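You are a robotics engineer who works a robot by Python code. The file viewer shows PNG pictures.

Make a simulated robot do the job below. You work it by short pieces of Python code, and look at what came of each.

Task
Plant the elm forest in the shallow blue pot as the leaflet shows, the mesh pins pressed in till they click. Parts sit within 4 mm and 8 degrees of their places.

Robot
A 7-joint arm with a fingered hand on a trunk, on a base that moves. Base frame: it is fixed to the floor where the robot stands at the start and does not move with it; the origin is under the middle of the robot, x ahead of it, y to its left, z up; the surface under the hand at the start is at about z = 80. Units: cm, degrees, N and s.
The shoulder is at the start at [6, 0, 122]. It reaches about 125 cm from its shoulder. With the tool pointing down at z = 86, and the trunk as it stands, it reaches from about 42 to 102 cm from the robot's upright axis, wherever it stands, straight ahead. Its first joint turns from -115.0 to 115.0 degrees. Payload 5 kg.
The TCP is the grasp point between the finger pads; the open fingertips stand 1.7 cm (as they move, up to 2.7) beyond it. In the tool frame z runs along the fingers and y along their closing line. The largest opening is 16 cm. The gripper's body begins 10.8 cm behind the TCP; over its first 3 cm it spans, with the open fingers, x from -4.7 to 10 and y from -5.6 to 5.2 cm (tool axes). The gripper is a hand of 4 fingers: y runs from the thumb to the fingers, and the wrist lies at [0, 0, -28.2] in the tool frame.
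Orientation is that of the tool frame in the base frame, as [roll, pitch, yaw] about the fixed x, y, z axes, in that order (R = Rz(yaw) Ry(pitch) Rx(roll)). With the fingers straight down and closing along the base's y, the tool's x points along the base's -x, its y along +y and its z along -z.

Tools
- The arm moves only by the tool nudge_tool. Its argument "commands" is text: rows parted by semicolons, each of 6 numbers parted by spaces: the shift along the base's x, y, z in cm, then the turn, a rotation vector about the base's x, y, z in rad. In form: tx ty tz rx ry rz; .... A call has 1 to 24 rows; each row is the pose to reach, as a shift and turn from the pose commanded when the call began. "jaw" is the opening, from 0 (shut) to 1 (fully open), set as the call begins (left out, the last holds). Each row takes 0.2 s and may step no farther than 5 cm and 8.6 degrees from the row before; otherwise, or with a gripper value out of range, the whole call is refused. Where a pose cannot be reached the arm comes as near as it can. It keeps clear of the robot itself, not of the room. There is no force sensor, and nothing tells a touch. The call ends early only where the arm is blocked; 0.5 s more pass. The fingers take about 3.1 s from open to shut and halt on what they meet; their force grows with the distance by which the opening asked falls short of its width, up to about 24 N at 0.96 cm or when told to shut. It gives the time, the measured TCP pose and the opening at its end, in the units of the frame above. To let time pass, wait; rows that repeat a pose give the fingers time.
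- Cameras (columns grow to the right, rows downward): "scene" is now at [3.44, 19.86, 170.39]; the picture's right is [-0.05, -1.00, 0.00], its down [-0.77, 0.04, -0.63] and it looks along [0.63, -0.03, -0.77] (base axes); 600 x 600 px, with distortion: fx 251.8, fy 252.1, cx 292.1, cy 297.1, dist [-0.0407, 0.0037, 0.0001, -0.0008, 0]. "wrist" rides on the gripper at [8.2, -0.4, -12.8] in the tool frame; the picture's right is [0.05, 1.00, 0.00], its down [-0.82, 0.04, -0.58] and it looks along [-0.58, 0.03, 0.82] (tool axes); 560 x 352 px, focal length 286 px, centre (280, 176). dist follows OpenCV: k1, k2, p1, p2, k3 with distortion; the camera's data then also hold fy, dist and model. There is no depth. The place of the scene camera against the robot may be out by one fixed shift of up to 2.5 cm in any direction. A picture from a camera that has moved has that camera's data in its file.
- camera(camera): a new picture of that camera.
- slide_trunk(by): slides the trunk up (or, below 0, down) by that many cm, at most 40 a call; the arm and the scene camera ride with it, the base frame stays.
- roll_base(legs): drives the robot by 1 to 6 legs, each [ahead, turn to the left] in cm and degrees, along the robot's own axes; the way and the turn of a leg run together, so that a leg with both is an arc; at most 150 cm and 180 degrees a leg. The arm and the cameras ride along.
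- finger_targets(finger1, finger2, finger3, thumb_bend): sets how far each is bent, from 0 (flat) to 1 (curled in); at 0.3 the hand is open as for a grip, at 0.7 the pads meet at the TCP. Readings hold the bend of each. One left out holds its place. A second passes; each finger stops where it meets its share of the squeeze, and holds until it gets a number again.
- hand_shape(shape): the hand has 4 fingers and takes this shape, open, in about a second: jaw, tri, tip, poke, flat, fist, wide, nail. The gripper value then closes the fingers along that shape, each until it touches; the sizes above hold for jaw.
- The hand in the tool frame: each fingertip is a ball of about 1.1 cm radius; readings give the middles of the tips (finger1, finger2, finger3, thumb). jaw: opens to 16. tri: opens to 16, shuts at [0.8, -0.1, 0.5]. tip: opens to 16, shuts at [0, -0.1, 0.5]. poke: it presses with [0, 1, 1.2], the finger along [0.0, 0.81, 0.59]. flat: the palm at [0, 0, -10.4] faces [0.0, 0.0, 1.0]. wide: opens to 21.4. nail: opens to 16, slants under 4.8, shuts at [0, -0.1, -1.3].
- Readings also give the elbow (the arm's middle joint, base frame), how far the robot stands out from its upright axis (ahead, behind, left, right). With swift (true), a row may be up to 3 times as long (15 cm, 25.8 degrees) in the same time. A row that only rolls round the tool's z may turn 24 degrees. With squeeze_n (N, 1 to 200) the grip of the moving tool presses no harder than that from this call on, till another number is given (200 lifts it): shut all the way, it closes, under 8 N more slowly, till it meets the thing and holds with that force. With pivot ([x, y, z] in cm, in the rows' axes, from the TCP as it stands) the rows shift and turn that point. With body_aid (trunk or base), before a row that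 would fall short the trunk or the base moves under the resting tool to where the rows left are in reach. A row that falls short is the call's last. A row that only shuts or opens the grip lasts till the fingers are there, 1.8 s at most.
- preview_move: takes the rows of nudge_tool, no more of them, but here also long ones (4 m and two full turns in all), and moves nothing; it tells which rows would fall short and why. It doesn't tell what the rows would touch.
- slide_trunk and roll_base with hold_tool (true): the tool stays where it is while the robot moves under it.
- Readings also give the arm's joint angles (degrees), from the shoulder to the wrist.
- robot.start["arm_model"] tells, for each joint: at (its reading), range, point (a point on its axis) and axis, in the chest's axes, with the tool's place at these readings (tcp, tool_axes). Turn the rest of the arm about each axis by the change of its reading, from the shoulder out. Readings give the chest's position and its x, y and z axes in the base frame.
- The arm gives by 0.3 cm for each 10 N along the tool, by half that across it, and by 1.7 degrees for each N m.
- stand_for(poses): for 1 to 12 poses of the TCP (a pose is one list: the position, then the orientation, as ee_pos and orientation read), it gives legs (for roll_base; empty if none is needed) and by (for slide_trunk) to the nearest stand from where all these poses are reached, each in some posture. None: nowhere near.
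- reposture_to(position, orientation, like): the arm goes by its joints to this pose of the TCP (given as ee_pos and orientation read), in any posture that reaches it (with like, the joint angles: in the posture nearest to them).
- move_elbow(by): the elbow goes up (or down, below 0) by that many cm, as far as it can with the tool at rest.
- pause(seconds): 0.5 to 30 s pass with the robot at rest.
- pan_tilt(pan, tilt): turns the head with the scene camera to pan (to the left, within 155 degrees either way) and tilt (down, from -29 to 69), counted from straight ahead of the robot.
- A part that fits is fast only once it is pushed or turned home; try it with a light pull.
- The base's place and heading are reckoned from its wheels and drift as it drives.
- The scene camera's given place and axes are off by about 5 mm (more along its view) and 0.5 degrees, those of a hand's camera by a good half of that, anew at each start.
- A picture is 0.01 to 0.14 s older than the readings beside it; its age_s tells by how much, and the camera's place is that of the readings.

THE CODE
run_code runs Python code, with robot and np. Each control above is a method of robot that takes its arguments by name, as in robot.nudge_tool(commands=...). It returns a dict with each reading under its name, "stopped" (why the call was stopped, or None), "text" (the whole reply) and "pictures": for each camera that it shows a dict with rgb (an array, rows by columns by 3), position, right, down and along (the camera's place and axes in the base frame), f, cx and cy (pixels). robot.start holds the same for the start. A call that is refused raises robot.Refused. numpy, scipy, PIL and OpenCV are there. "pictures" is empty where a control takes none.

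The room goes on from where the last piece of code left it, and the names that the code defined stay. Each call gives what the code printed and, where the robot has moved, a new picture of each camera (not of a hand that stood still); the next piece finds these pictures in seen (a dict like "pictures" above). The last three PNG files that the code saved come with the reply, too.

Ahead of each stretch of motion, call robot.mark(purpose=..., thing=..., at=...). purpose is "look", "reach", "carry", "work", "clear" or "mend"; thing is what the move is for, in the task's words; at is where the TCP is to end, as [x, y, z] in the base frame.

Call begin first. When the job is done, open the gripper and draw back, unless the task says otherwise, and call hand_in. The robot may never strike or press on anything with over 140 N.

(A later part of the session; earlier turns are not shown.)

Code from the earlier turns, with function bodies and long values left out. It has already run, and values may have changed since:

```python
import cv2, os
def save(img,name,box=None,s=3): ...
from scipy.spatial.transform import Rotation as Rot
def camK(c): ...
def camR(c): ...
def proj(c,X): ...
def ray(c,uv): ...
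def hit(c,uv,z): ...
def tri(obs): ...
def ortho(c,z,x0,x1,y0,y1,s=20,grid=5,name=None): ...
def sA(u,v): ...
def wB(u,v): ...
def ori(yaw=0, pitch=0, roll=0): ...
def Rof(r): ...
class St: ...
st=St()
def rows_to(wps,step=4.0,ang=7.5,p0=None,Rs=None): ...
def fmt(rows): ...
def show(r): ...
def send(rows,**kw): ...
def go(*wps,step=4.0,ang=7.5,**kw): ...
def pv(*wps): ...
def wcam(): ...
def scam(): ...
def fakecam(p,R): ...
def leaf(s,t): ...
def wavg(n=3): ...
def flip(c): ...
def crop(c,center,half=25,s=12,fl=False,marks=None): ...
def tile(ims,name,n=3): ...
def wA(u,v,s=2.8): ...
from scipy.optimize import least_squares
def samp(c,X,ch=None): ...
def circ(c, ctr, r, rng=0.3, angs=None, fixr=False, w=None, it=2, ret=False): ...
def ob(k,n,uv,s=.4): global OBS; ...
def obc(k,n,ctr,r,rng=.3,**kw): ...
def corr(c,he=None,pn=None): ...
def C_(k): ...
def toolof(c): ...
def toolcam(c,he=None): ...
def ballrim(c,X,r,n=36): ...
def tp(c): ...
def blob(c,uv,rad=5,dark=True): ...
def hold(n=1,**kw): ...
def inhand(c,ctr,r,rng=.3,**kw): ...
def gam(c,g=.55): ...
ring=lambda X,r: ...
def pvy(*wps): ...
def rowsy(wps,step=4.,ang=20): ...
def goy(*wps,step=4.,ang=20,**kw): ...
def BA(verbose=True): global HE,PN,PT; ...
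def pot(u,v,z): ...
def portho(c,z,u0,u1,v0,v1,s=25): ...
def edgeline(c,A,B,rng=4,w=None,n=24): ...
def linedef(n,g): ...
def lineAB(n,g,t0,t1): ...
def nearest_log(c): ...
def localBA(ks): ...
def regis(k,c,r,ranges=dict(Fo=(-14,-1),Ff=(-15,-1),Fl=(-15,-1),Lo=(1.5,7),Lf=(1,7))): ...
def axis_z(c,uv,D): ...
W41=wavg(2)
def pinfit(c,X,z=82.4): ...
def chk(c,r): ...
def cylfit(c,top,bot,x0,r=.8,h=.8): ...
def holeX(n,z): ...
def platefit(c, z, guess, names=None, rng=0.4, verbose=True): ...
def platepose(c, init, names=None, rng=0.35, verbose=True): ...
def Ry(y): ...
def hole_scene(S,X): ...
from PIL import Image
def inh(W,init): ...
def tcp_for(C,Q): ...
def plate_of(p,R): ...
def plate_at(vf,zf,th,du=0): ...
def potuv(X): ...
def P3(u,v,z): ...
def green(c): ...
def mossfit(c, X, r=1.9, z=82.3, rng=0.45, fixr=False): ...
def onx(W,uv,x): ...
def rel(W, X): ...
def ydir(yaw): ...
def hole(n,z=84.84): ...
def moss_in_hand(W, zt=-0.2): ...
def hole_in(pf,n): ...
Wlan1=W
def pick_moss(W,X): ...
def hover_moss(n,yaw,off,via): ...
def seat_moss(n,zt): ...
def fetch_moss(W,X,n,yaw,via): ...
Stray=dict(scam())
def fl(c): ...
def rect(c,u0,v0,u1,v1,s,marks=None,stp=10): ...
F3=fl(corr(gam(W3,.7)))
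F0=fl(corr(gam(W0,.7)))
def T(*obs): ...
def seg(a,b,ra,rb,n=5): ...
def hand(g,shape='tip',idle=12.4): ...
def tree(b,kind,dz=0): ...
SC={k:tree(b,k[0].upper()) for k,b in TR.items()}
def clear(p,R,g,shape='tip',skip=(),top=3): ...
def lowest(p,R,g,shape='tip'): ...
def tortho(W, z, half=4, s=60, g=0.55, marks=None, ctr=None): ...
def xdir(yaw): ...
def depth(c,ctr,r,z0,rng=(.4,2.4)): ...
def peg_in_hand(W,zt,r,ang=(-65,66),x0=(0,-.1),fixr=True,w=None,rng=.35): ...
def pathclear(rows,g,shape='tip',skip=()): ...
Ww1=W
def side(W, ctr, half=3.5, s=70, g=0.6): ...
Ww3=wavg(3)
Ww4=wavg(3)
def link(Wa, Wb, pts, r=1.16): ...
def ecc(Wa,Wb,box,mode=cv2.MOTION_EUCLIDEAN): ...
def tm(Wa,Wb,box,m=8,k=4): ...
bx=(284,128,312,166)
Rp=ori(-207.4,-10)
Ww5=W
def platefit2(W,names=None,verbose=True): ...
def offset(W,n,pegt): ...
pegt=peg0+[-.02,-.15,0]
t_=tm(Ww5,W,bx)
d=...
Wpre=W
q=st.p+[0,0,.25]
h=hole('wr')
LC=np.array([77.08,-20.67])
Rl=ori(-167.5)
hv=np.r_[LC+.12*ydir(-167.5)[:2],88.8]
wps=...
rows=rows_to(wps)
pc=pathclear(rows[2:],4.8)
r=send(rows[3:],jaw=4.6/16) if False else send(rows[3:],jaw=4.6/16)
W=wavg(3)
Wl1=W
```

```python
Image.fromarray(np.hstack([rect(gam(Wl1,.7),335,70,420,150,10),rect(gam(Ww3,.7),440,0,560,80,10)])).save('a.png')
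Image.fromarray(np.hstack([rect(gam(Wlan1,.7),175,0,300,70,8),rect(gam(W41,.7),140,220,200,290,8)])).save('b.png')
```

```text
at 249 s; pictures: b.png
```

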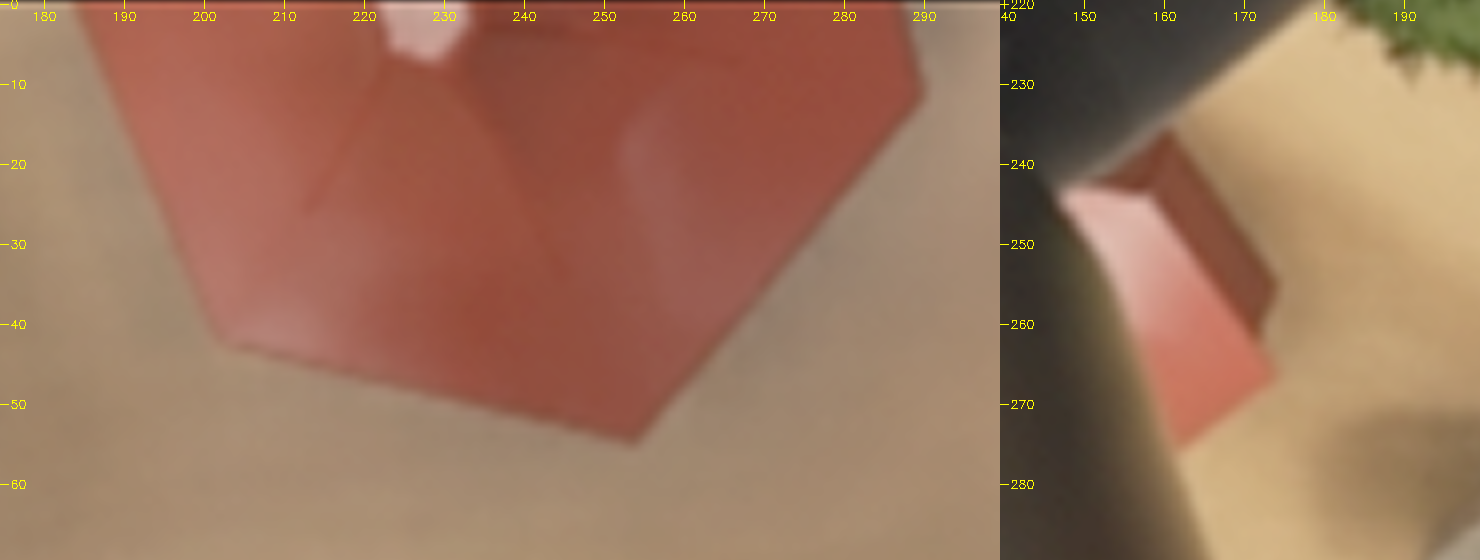

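```python
cl1,cn1,c41=corr(Wl1),corr(Wlan1),corr(W41)
print('front',T((cn1,(254.3,55)),(cl1,(366.3,145))))
print('front-left',T((cn1,(202,42)),(cl1,(341.3,128))))
print('front-right',T((cn1,(290.3,11.5)),(cl1,(403,126.5))))
print('tip',T((cn1,(227.7,1)),(cl1,(383.7,125.3))))
for uv in ((147,244),(158,243.8),(174,266.5),(162,276.5),(160.5,235.5),(174.3,255.3)):
    print(uv,[np.ravel(hit(c41,np.array(uv,float),z)).round(2).tolist() for z in (81.65,82.5)])
Image.fromarray(np.hstack([rect(gam(Wl1,.7),335,70,420,150,10),rect(gam(Ww3,.7),440,0,560,80,10)])).save('c.png')
```

```text
front (array([ 76.54, -27.81,  82.56]), [[-0.0, -0.1], [-0.0, 0.1]])
front-left (array([ 77.45, -25.32,  82.78]), [[0.0, -0.5], [-0.2, 0.3]])
front-right (array([ 78.45, -29.87,  82.28]), [[1.0, -3.4], [-1.6, 1.6]])
tip (array([ 79.15, -27.27,  84.7 ]), [[-0.0, -0.1], [-0.1, 0.1]])
(147, 244) [[78.5, -27.61, 81.65], [77.5, -28.11, 82.5]]
(158, 243.8) [[77.74, -27.15, 81.65], [76.78, -27.68, 82.5]]
(174, 266.5) [[78.71, -24.37, 81.65], [77.7, -25.05, 82.5]]
(162, 276.5) [[80.61, -23.93, 81.65], [79.49, -24.63, 82.5]]
(160.5, 235.5) [[76.87, -27.73, 81.65], [75.96, -28.22, 82.5]]
(174.3, 255.3) [[77.64, -25.43, 81.65], [76.69, -26.04, 82.5]]
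at 249 s; pictures: none, as the robot has not moved
```

```python
RC=np.array([79.12,-27.25]); SC['roof']=np.array([[*RC,82.3,2.5]])
tgt=st.p-.14*ydir(-167.5); tgt[2]=84.45
r=goy((tgt+[0,0,2],st.yaw,1.3),(tgt,st.yaw,1),ang=8); print(r['fingertips'])
Wl2=wavg(3)
r=hold(1,jaw=0,squeeze_n=6); print(r['fingertips'])
Wl3=wavg(3)
Image.fromarray(np.hstack([crop(gam(Wl2),(280,150),70,6),crop(gam(Wl3),(280,150),70,6)])).save('a.png')
```

```text
t 250.5 pos [77.14, -20.75, 84.58] err [ 0.06 -0.1   0.13] rot err [ 0.  -0.1 -0.3] gap 4.64 bend [0.03, 0.58, 0.02, 0.58] stopped None
[[2.95, 12.14, -1.18], [-0.05, 3.37, 0.57], [-3.01, 12.51, -1.48], [0.01, -3.63, 0.37]]
t 252.2 pos [77.05, -20.69, 84.51] err [-0.03 -0.04  0.06] rot err [ 0.  -0.1 -0.3] gap 2.5 bend [0.12, 0.65, 0.11, 0.64] stopped None
[[2.91, 11.17, -0.49], [0.02, 2.23, 0.57], [-2.98, 11.45, -0.63], [0.01, -2.57, 0.4]]
at 252 s; pictures: scene, wrist, a.png
```

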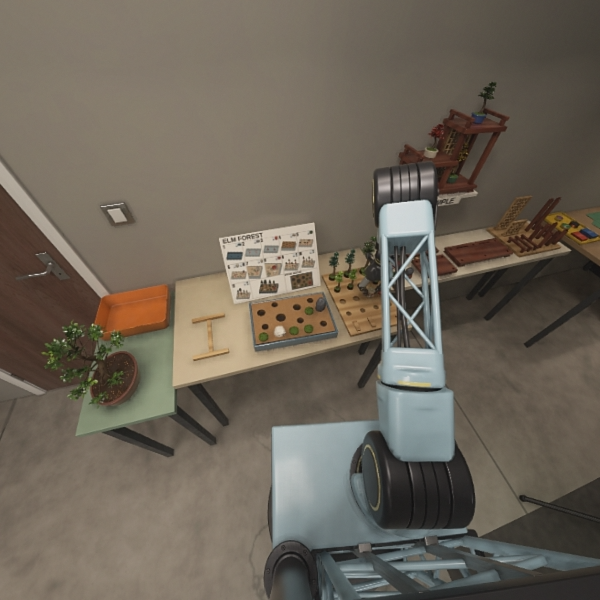

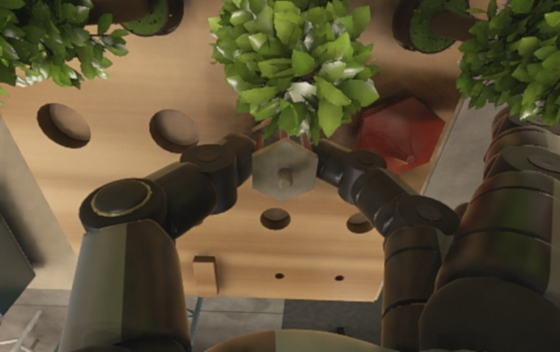

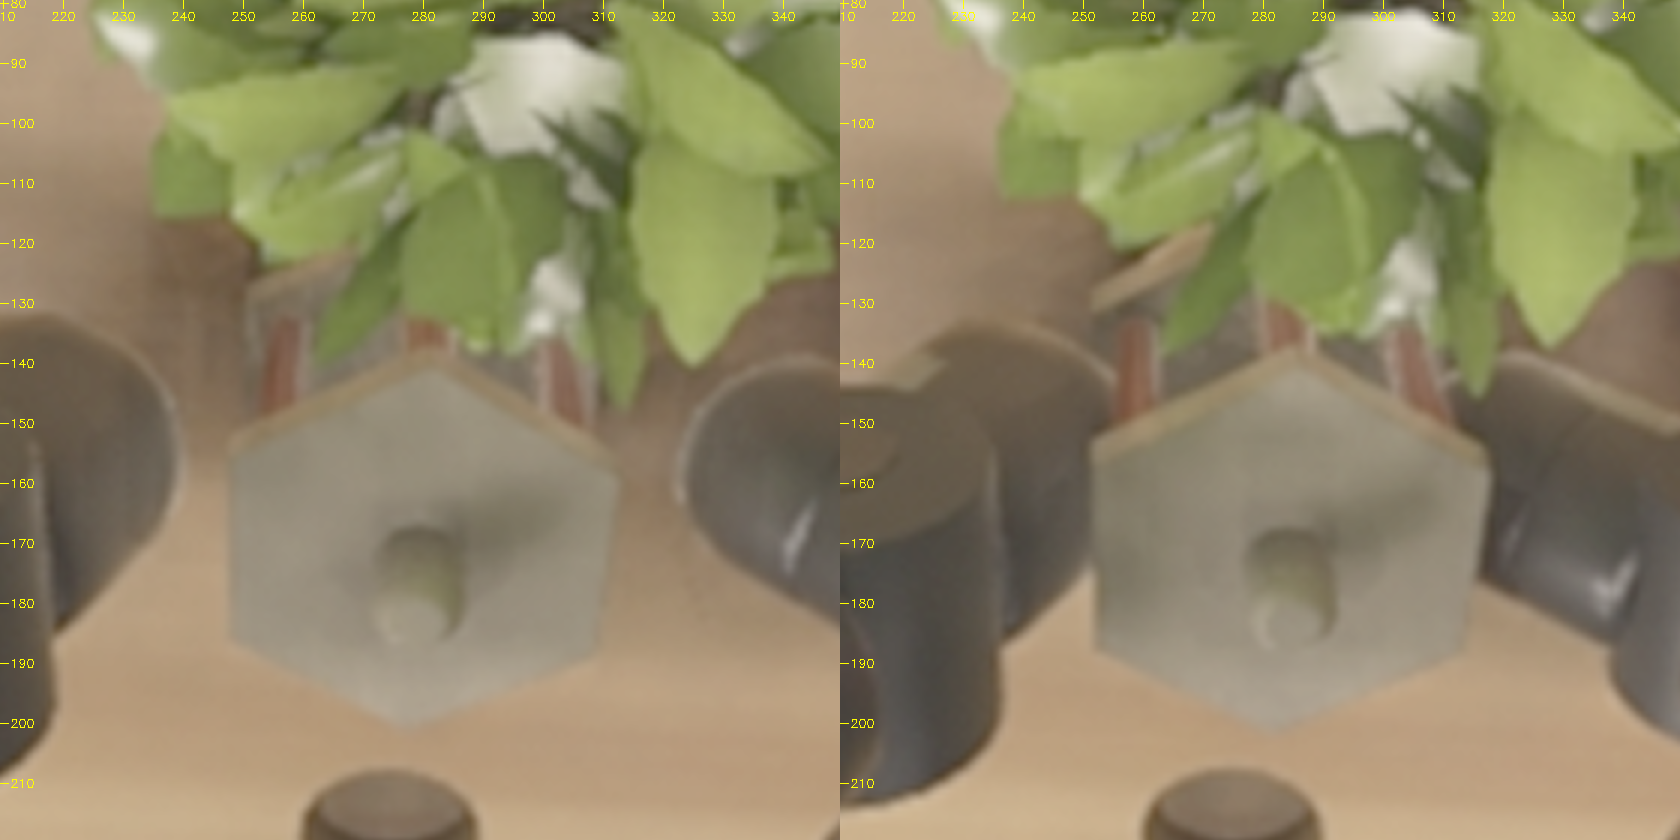

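```python
h=hole('lan'); robot.mark(purpose='carry',thing='lantern',at=[*h[:2].round(1),87])
pz=st.p.copy()
r=goy((pz+[0,0,1.8],st.yaw,.6),(pz+[-4,0,5.5],st.yaw,2),ang=8); print(r['fingertips'])
Wl4=wavg(4); assert r['finger_gap']>2
Image.fromarray(crop(gam(Wl4,.65),(282,152),56,12)).save('a.png')
```

```text
t 253.9 pos [73.15, -20.74, 90.01] err [ 0.07 -0.09  0.06] rot err [ 0.  -0.2 -0.1] gap 2.47 bend [0.25, 0.65, 0.27, 0.64] stopped None
[[2.99, 9.67, 0.37], [0.02, 2.23, 0.57], [-3.03, 9.42, 0.46], [-0.05, -2.4, 0.39]]
at 254 s; pictures: scene, wrist, a.png
```

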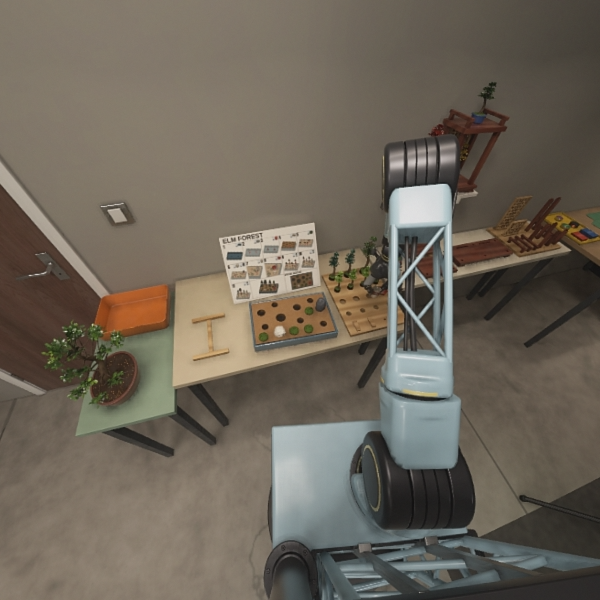

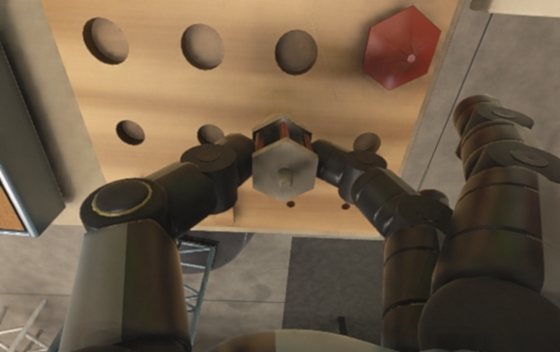

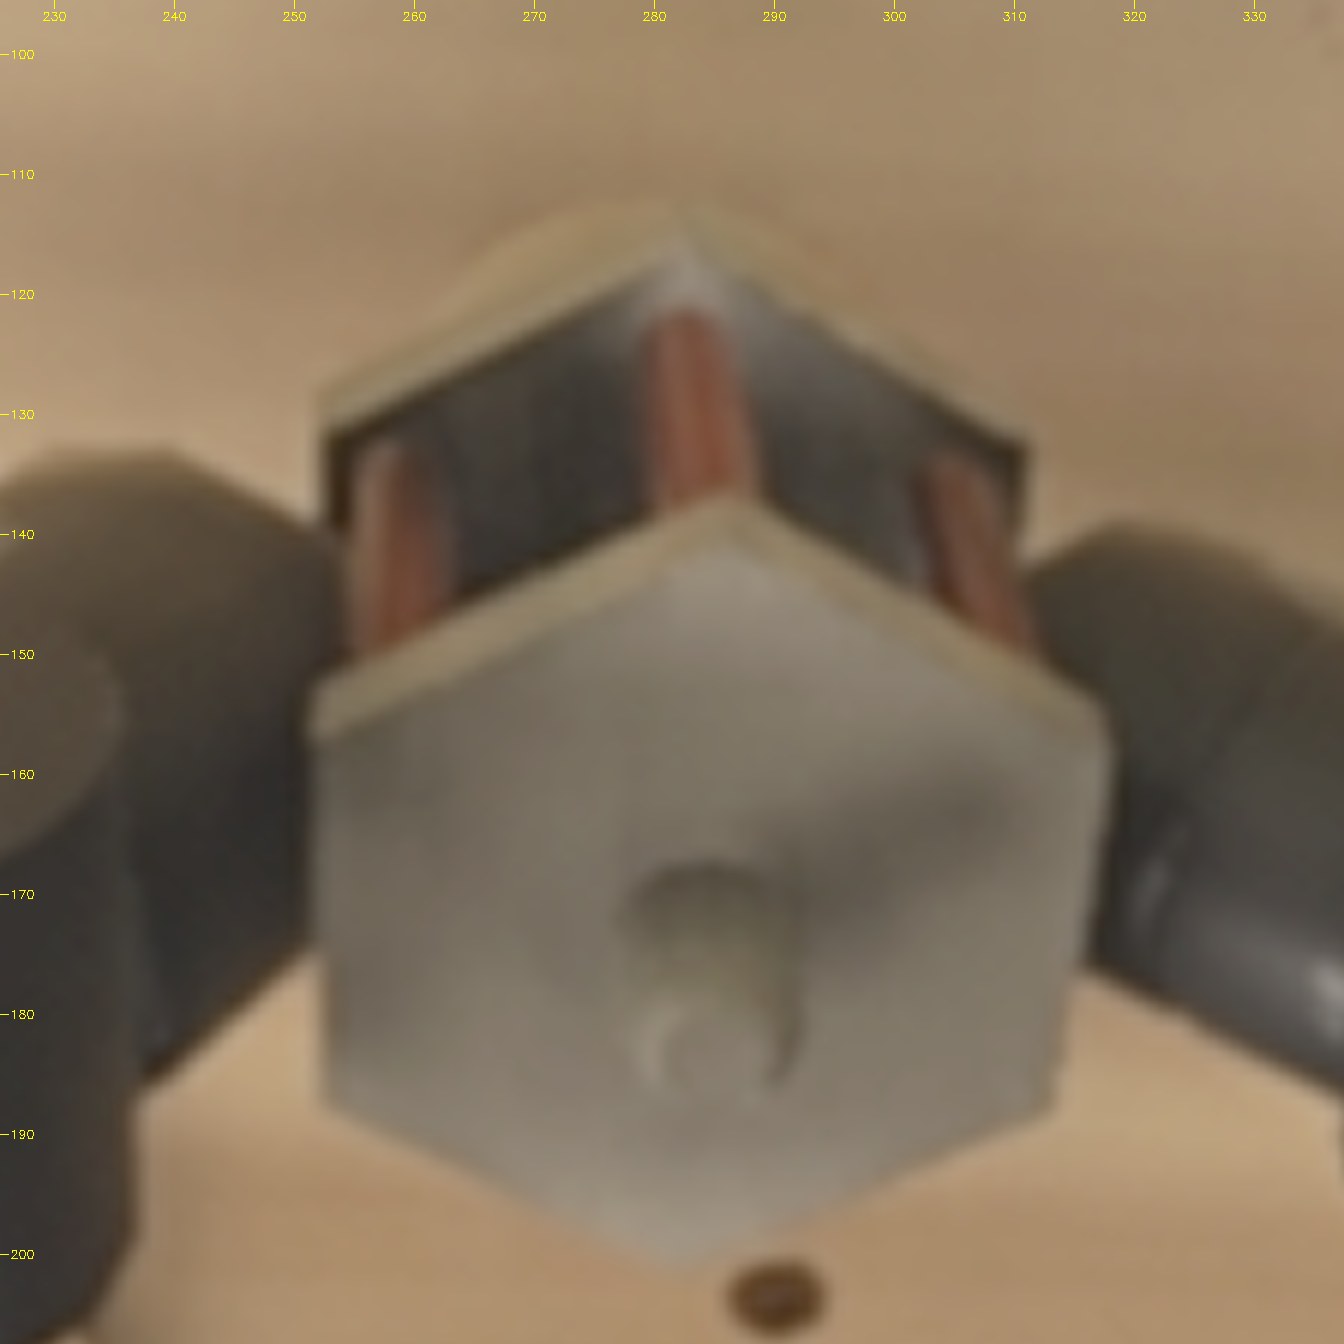

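```python
tc=toolcam(Wl4)
def hexv(R,z,k): a=np.radians(60*k); return [R*np.cos(a),R*np.sin(a),z]
def pnp(P,UV,t0):
    P=np.array(P,float); UV=np.array(UV,float)
    s=least_squares(lambda x:(proj(tc,x[:3]+Rot.from_rotvec(x[3:]).apply(P))-UV).ravel(),np.r_[t0,0,0,0]); print(s.x[:3].round(2),np.degrees(s.x[3:]).round(1),'res',np.abs(s.fun).max().round(2)); return s.x[:3],Rot.from_rotvec(s.x[3:])
UV=[(285.7,141.2),(318.3,158.3),(313.2,188),(282.2,201.3),(252.8,187.8),(251.3,157.2),(282.6,115.6),(311.3,132.5),(252.5,131.5)]
for h_ in (2.5,2.6,2.7):
    t_,Q_=pnp([hexv(1.91,0,k) for k in range(6)]+[hexv(1.91,h_,k) for k in (0,1,5)],UV,[0,0,-.75]); print('   peg end',(t_+Q_.apply([0,0,4.7])).round(2))
# the same in the picture before closing (upright): top face and the base's left corner
UV2=[(281.3,141),(312.7,158.3),(308.7,188.2),(277.7,201),(248,186),(248,156)]
t2,Q2=pnp([hexv(1.91,0,k) for k in range(6)],UV2,[0,0,-.75])
for h_ in (2.5,2.6,2.7): print(h_,proj(tc,t2+np.array(hexv(1.91,h_,5))))
c=corr(Wl4); print(circ(c,[*LC,81.65],1.515,.4))
Image.fromarray(ortho(gam(c,.7),82.6,75,83,-31,-23,s=90,grid=1)).save('a.png')
```

```text
[ 0.21  0.08 -1.29] [ 3.3  3.3 -0.3] res 1.14
   peg end [ 0.47 -0.19  3.39]
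[ 0.16  0.08 -1.24] [ 3.1  2.5 -0.4] res 0.99
   peg end [ 0.37 -0.18  3.45]
[ 0.13  0.08 -1.19] [ 3.   1.7 -0.4] res 0.85
   peg end [ 0.27 -0.16  3.5 ]
[-0.1  -0.14 -0.82] [ 1.  -0.5  0.3] res 0.38
2.5 [251.919 133.591]
2.6 [252.064 132.808]
2.7 [252.208 132.033]
(array([ 77.025, -20.742,  81.65 ]), np.float64(1.505818945713899), np.float64(0.0025482817279305348))
at 254 s; pictures: a.png
```

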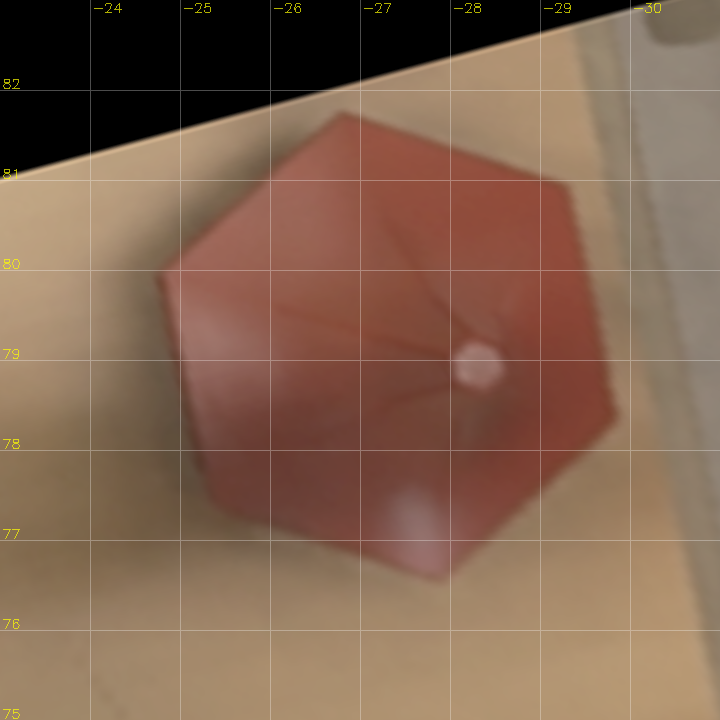

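```python
P=np.array([hexv(1.91,0,k) for k in range(6)]+[hexv(1.91,2.85,k) for k in (0,1,5)])
s=least_squares(lambda x:np.r_[(proj(tc,x[:3]+Rot.from_rotvec(x[3:]).apply(P))-np.array(UV)).ravel(),(x[2]+.9)*20],[0,0,-.8,0,0,0]); t_=s.x[:3]; Ql=Rot.from_rotvec(s.x[3:])
print(t_.round(2),np.degrees(s.x[3:]).round(1),np.abs(s.fun).max().round(2),'peg',(t_+Ql.apply([0,0,4.72])).round(2))
pe=toolof(Wl4)[1].inv().apply(peg_in_hand(Wl4,3.85,1.3,ang=(-50,20),rng=.2,w=[-1,-1,1]))
pegt=t_+Ql.apply([0,0,4.72])
Rp=ori(-171.9)*Ql.inv(); tgt=hole('lan')+[0,0,2.2]-Rp.apply(pegt); print(tgt)
rows=rows_to([(np.array([64,-8,91.]),Rp,4),(tgt,Rp,3)])
pc=pathclear(rows,2.5,skip=('lant',)); print(pc, clear(tgt-[0,0,3.9],Rp,4.4,skip=('lant',))); assert pc[0][0][0]>1
r=send(rows); st.yaw=-171.9
W=wavg(3); Wl5=W; d=offset(W,'lan',pegt); print(tm(Wl4,W,(250,132,320,203)))
Image.fromarray(crop(gam(W,.65),(282,145),56,10)).save('a.png')
```

```text
[-0.04  0.09 -0.93] [ 2.8  0.8 -0.5] 1.21 peg [ 0.02 -0.14  3.78]
peg in tool [ 0.05 -0.18  1.3 ] res 0.009
[60.759  3.463 90.824]
[((4.1, 'thumb', 'grey'), 6), ((4.1, 'thumb', 'mD'), 7), ((4.2, 'thumb', 'grey'), 5)] [(0.7, 'thumb', 'mD'), (3.9, 'thumb', 'mA'), (4.7, 'f2', 'grey')]
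t 255.9 pos [60.84, 3.48, 90.8] err [ 0.08  0.02 -0.02] rot err [0.2 0.1 0.2] gap 2.47 bend [0.25, 0.65, 0.27, 0.64] stopped None
[('L', 15), ('lan', 26), ('S4', 60)] [64.63 16.29 84.87] -81.81 res 0.019
hole - peg [ 0.05 -0.05 -2.17] in tool [ 0.08 -0.05  2.17]
(0.59, array([ 0.  , -0.25]))
at 256 s; pictures: scene, wrist, a.png
```

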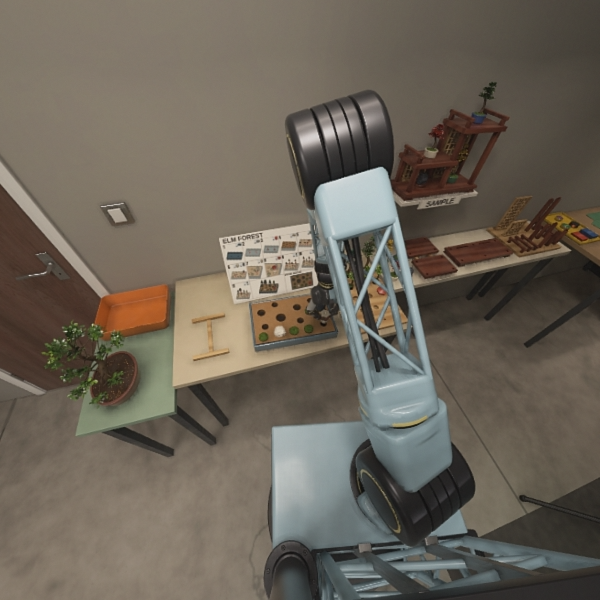

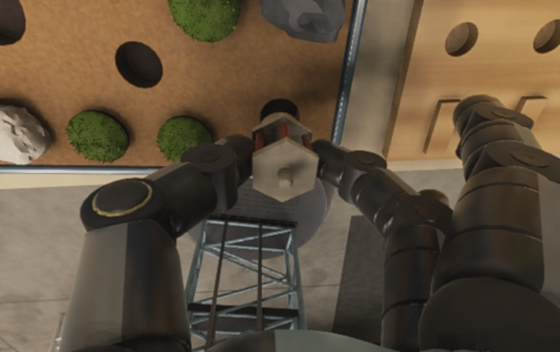

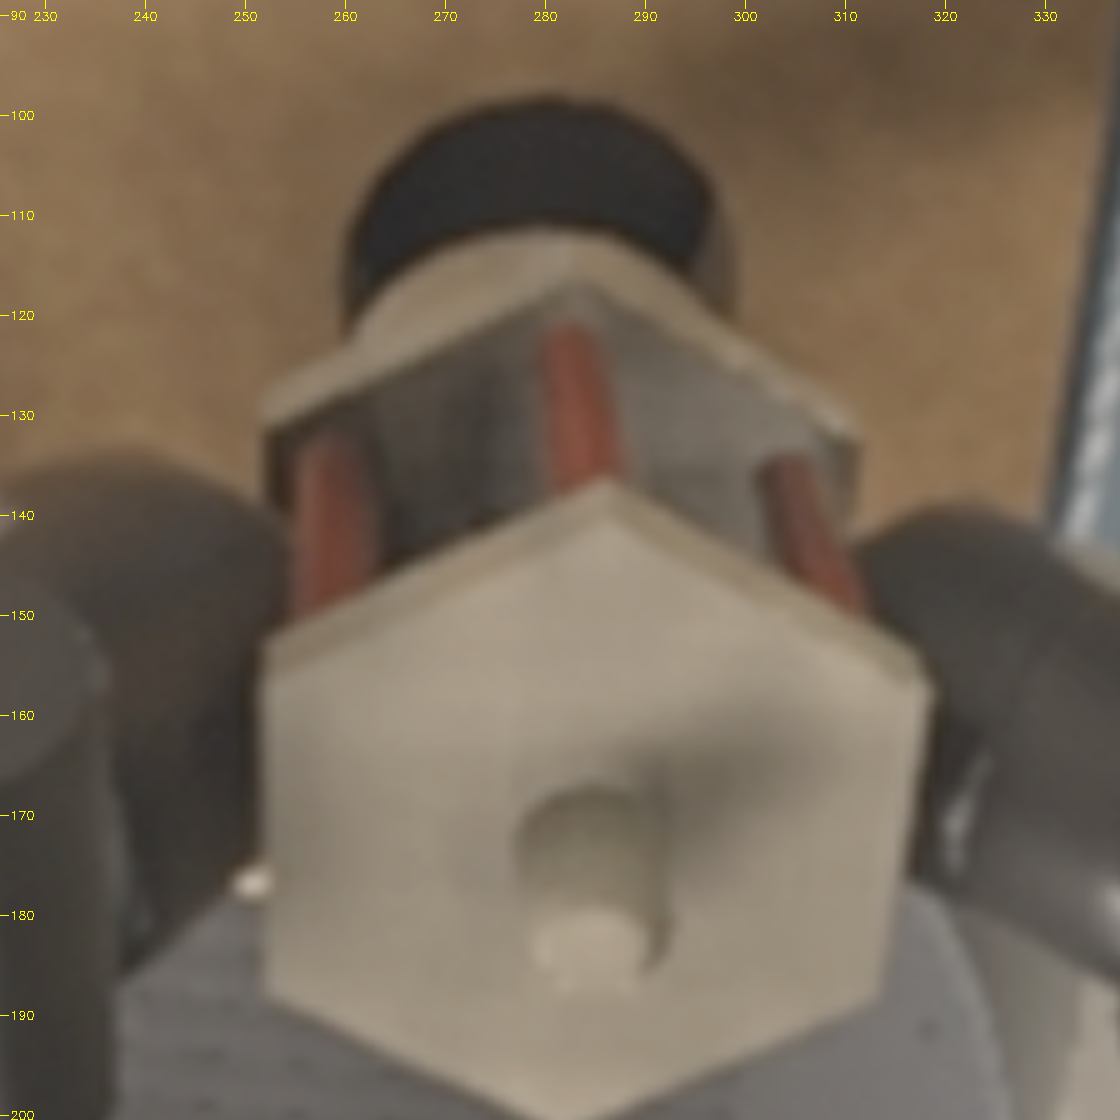

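```python
pe=toolof(W)[1].inv().apply(peg_in_hand(W,3.85,1.3,ang=(-55,45),rng=.25,w=[-1,-1,-1])); pegt=pe
d=offset(W,'lan',pegt)
r=go((st.p+d+[0,0,.35],Rp,1.2))
W=wavg(3); Wl6=W; d=offset(W,'lan',pegt)
im1=crop(gam(W,.65),(282,145),56,7)
bxl=(262,150,312,198)
if np.hypot(*d[:2])<.2:
    r=go((st.p+[d[0]*.7,d[1]*.7,d[2]-.5],Rp,.3))
    W=wavg(3); d=offset(W,'lan',pegt); t_=tm(Wl6,W,bxl); print(t_)
    if np.abs(t_[1]).max()<2.1:
        r=go((st.p+[0,0,d[2]-1.75],Rp,.45))
        W=wavg(3); d=offset(W,'lan',pegt); print(tm(Wl6,W,bxl))
Image.fromarray(np.hstack([im1,crop(gam(W,.65),(282,145),56,7)])).save('a.png')
```

```text
peg in tool [ 0.08 -0.18  1.3 ] res 0.012
[('L', 15), ('lan', 26), ('S4', 60)] [64.63 16.29 84.87] -81.81 res 0.019
hole - peg [-0.  -0.1 -2.1] in tool [ 0.02 -0.    2.1 ]
t 256.6 pos [60.85, 3.37, 89.16] err [0.09 0.01 0.09] rot err [0.3 0.1 0.2] gap 2.47 bend [0.25, 0.65, 0.27, 0.64] stopped None
[('S4', 60)] [64.82 16.11 85.12] -81.92 res 0.001
hole - peg [-0.01  0.05 -0.2 ] in tool [-0.   -0.06  0.2 ]
t 257.6 pos [60.76, 3.3, 88.51] err [ 0.01 -0.1   0.14] rot err [0.3 0.1 0.2] gap 2.46 bend [0.25, 0.65, 0.27, 0.64] stopped None
[('S4', 60)] [64.86 16.14 85.15] -81.92 res 0.001
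hole - peg [0.03 0.02 0.56] in tool [ 0.02  0.01 -0.56]
(0.97, array([0., 0.]))
t 258.5 pos [60.92, 3.5, 87.32] err [0.17 0.1  0.14] rot err [0.3 0.1 0.2] gap 2.46 bend [0.25, 0.65, 0.27, 0.64] stopped None
[('S4', 60)] [64.85 16.24 85.09] -81.92 res 0.0
hole - peg [ 0.01 -0.    1.68] in tool [-0.02  0.08 -1.68]
(0.9, array([0., 0.]))
at 259 s; pictures: scene, wrist, a.png
```

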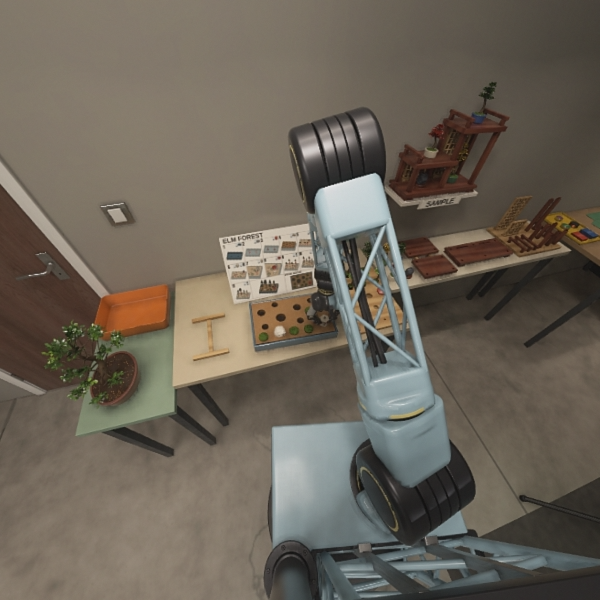

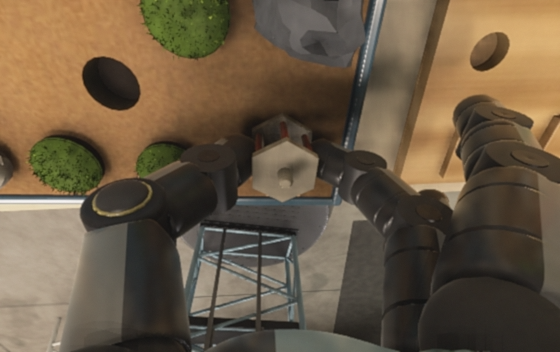

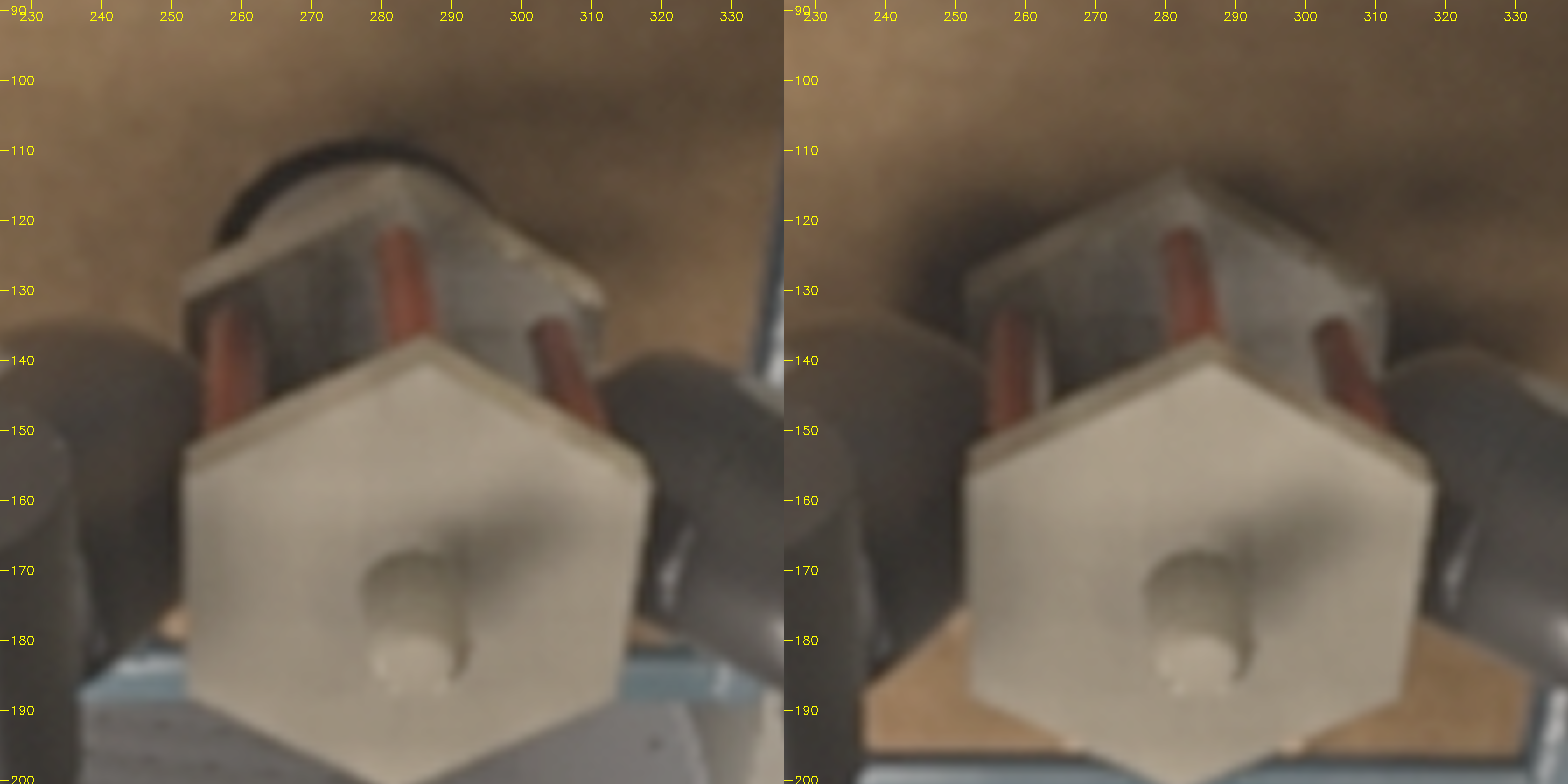

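```python
r=go((st.p+[-.05,-.03,-.3],Rp,.3)); Wpre=wavg(2)
robot.mark(purpose='clear',thing='lantern',at=list((st.p+[0,0,4]).round(1)))
r=hold(1,jaw=4.6/16,squeeze_n=200); assert r['finger_gap']>4
W=wavg(3); Wl8=W; print(tm(Wpre,W,bxl))
Image.fromarray(np.hstack([crop(gam(Wpre,.65),(282,150),56,7),crop(gam(W,.65),(282,150),56,7),cv2.resize(tortho(W,87.8,3.2,60,.7),(784,784))][1:])).save('a.png')
h=hole('lan'); SC['lant']=np.array(seg((*h[:2],85.5),(*h[:2],86.8),2.1,2.1,2))
c=corr(Wl4)
for uv in ((490,11),(558,16),(494,0),(451,40),(386,236)): print(uv,np.ravel(hit(c,np.array(uv,float),80.4)).round(1))
def lows(p,R,g,shape):
    X=np.array([p+R.apply([x,y,z]) for x in (3,-3) for y,z in ((12.4,-1.5),(9.5,.45))]); X[:,2]-=1.1; return X.round(1).tolist()
for shape,zz,g in (('nail',-1.2,5.3),('tip',.5,5.6)):
  for yaw,pit in ((-167.5,-12),(-167.5,-20),(-227.5,0),(-227.5,-20),(-287.5,0),(-287.5,12)):
    R=ori(yaw,pit); p=np.r_[RC,82.95 if shape=='nail' else 83.1]-R.apply([0,-.13,zz])
    print(shape,yaw,pit,clear(p,R,g,shape,skip=('roof',),top=2),lows(p,R,g,shape)[1::2])
```

```text
t 259.4 pos [60.8, 3.32, 87.15] err [ 0.1  -0.05  0.27] rot err [0.3 0.1 0.2] gap 2.46 bend [0.25, 0.65, 0.27, 0.64] stopped None
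t 261.1 pos [60.76, 3.32, 87.04] err [ 0.06 -0.05  0.16] rot err [0.3 0.1 0.2] gap 4.68 bend [0.06, 0.59, 0.02, 0.58] stopped None
(0.94, array([-1.  ,  1.75]))
(490, 11) [ 82.9 -33.1  80.4]
(558, 16) [ 83.9 -37.8  80.4]
(494, 0) [ 83.5 -32.9  80.4]
(451, 40) [ 80.6 -31.5  80.4]
(386, 236) [ 60.7 -36.5  80.4]
nail -167.5 -12 [(-0.3, 'cam', 's4'), (1.6, 'idle', 'red')] [[84.4, -35.9, 80.9], [78.7, -37.2, 79.6]]
nail -167.5 -20 [(1.2, 'cam', 's4'), (1.5, 'idle', 'red')] [[84.5, -35.9, 81.3], [79.0, -37.1, 79.3]]
nail -227.5 0 [(-0.7, 'body', 's4'), (-0.4, 'thumb', 's4')] [[74.0, -36.0, 80.2], [70.0, -31.5, 80.2]]
nail -227.5 -20 [(-1.1, 'thumb', 's3'), (0.9, 'thumb', 's4')] [[74.3, -36.3, 81.3], [70.5, -32.1, 79.3]]
nail -287.5 0 [(-0.7, 'body', 's4'), (-0.4, 'thumb', 's4')] [[69.0, -27.2, 80.2], [70.8, -21.5, 80.2]]
nail -287.5 12 [(0.7, 'body', 's4'), (0.9, 'thumb', 's4')] [[69.2, -26.8, 79.6], [70.9, -21.2, 80.9]]
tip -167.5 -12 [(0.4, 'idle', 'red'), (1.6, 'cam', 's4')] [[84.1, -36.0, 82.7], [78.3, -37.3, 81.4]]
tip -167.5 -20 [(0.4, 'idle', 'red'), (2.9, 'cam', 's4')] [[83.9, -36.0, 83.1], [78.4, -37.3, 81.0]]
tip -227.5 0 [(-0.3, 'thumb', 's4'), (-0.1, 'thumb', 's3')] [[74.0, -36.0, 82.0], [70.0, -31.5, 82.0]]
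tip -227.5 -20 [(-1.1, 'thumb', 's3'), (1.1, 'thumb', 's4')] [[73.9, -35.8, 83.1], [70.1, -31.7, 81.0]]
tip -287.5 0 [(-0.2, 'thumb', 's4'), (0.6, 'body', 's4')] [[69.0, -27.2, 82.0], [70.8, -21.5, 82.0]]
tip -287.5 12 [(1.0, 'thumb', 's4'), (1.9, 'body', 's4')] [[69.1, -27.2, 81.4], [70.8, -21.6, 82.7]]
at 261 s; pictures: scene, wrist, a.png
```

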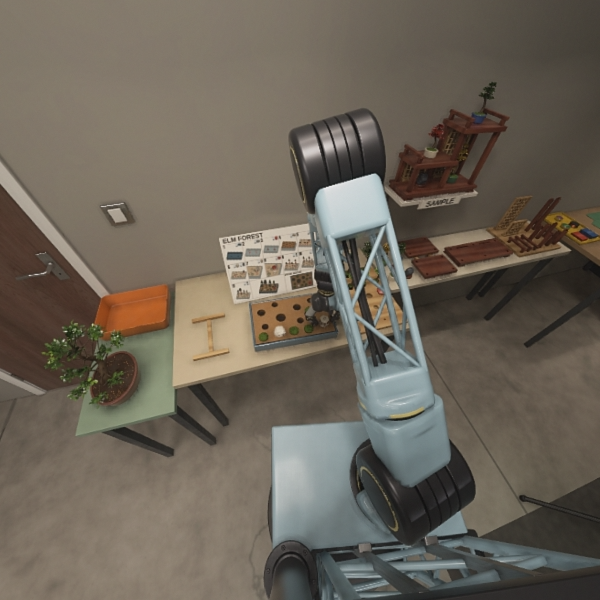

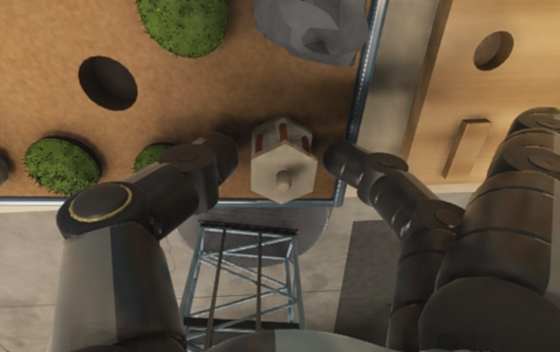

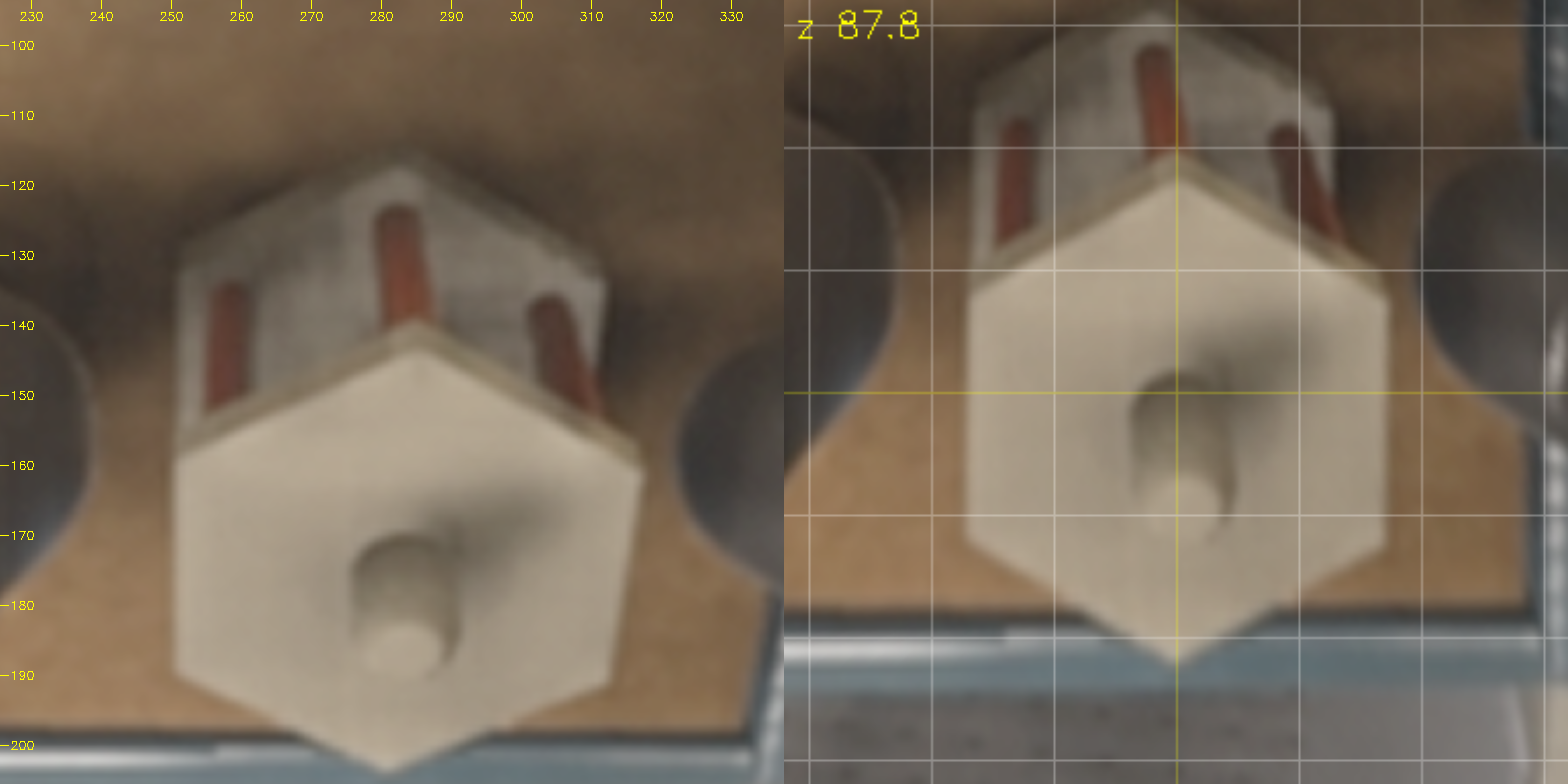

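```python
h=hole('lan'); SC['lant']=np.array(seg((*h[:2],85.5),(*h[:2],87.1),2.1,2.1,2))
Image.fromarray(np.hstack([rect(F0,480,80,560,220,6),rect(F3,470,40,560,180,6)])).save('a.png')
off=np.array([82.9,-33.1,80.4])-np.ravel(hit(Stray,np.array([390.5,289.5]),80.4)); print(off)
for nm,uv,z in (('red pot foot',(392.3,278.5),80.4),('red pot top',(393.7,274),84),('stone stand',(407.3,274.5),81)): print(nm,(np.ravel(hit(Stray,np.array(uv),z))+off).round(1))
```

```text
[ 3.767 -2.064  0.   ]
red pot foot [ 90.  -36.2  80.4]
red pot top [ 89.6 -35.6  84. ]
stone stand [ 91.7 -44.3  81. ]
at 261 s; pictures: a.png
```

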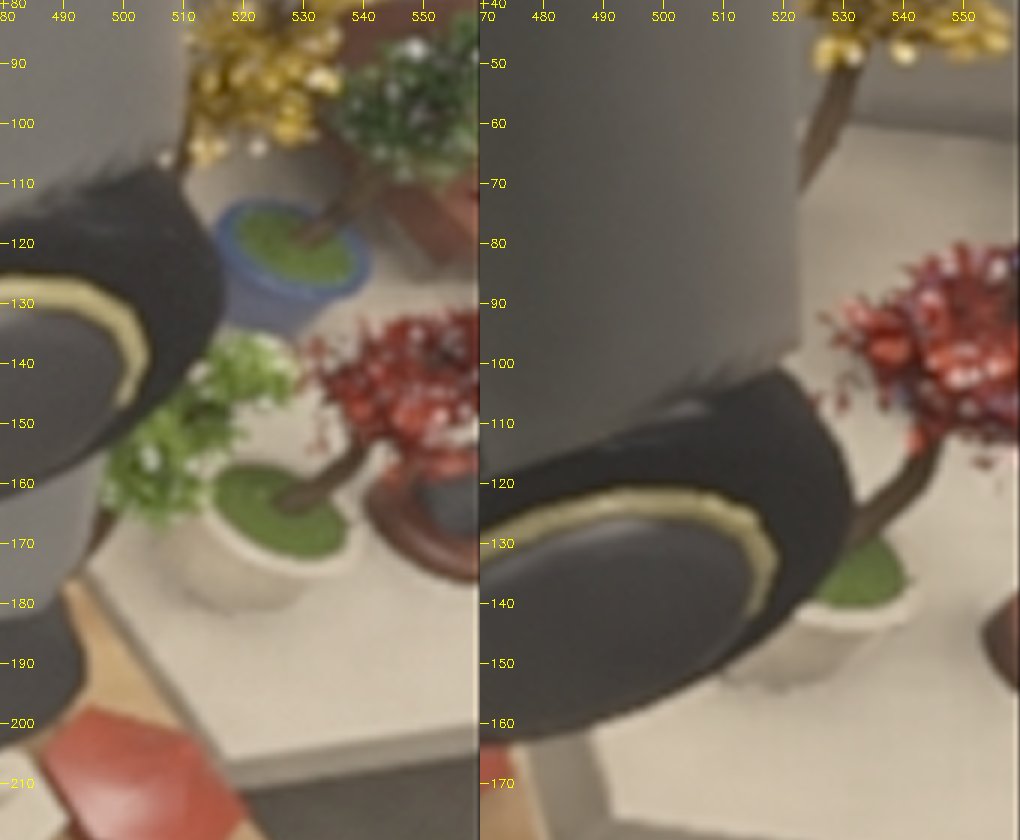

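```python
print('corner',T((F0,(517.5,206.3)),(F3,(491.5,176)),(corr(Wl4),(490,11))))
print('pot top',T((F0,(526.5,164.5)),(F3,(529.5,134.5))))
print('crown',T((F0,(553,146)),(F3,(550,98))))
save(gam(Wl4,.7)['rgb'],'a.png',(400,0,560,100),8)
```

```text
corner (array([ 83.04, -34.57,  77.85]), [[-0.2, -0.4], [0.9, 0.1], [-1.7, 0.3]])
pot top (array([ 91.59, -38.69,  79.87]), [[0.1, -0.1], [-0.1, 0.0]])
crown (array([ 88.81, -35.79,  88.17]), [[-1.8, 1.2], [2.8, -1.7]])
at 261 s; pictures: a.png
```

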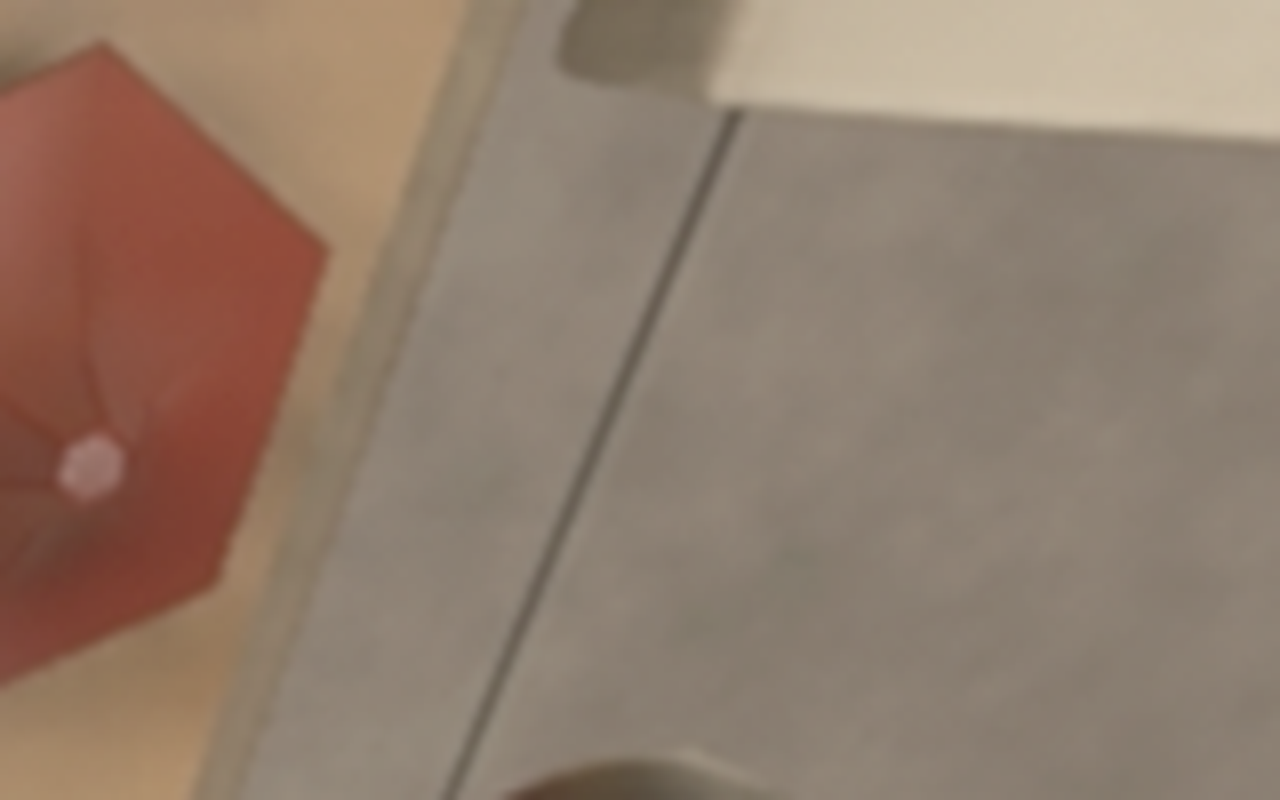

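```python
SC['red']=np.array([[90,-37.5,87,3.2],[90.5,-38,80,3]])
r=go((st.p+[0,0,2.5],st.R,1.3),(st.p+[.5,-2.5,5.5],ori(-171,-4),3))
Wl9=wavg(2)
Rr=ori(-167.5,-17); pr=np.r_[RC,82.98]-Rr.apply([0,-.13,-1.27]); hv=pr+[-1,-.2,4]
rows=rows_to([(np.array([74,-23,89]),Rr,3.5),(hv,Rr,2)])
pc=pathclear(rows,8,'nail',skip=('roof',)); print(pc,pr,clear(pr,Rr,4.9,'nail',skip=('roof',))); assert pc[0][0][0]>.8
robot.mark(purpose='reach',thing='lantern roof',at=list(pr.round(1)))
robot.hand_shape(shape='nail')
r=send(rows,jaw=4.75/16); st.yaw=-167.5; print(r['fingertips'])
W=wavg(3); Wr1=W; save(W['rgb'],'w.png',None,2)
Image.fromarray(tortho(W,82.6,ctr=RC,s=90,g=.7)).save('a.png'); print(toolof(W)[0]-st.p)
```

```text
t 262.4 pos [61.3, 0.79, 92.48] err [ 0.1  -0.08  0.1 ] rot err [0.1 0.  0. ] gap 4.68 bend [0.02, 0.59, 0.01, 0.58] stopped None
[((2.4, 'idle', 'red'), 11), ((2.9, 'thumb', 'lant'), 0), ((3.5, 'idle', 'red'), 10)] [ 79.511 -27.297  81.765] [(0.6, 'cam', 's4'), (1.9, 'idle', 'red'), (3.9, 'body', 's4')]
t 266.2 pos [78.75, -27.72, 85.8] err [ 0.24 -0.22  0.03] rot err [0.2 0.1 0.2] gap 4.78 bend [0.02, 0.62, 0.01, 0.46] stopped None
[[2.95, 12.36, -1.52], [0.01, 3.38, -1.18], [-3.02, 12.45, -1.57], [0.02, -3.75, -1.28]]
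[ 0.034 -0.179  0.051]
at 266 s; pictures: scene, wrist, w.png, a.png
```

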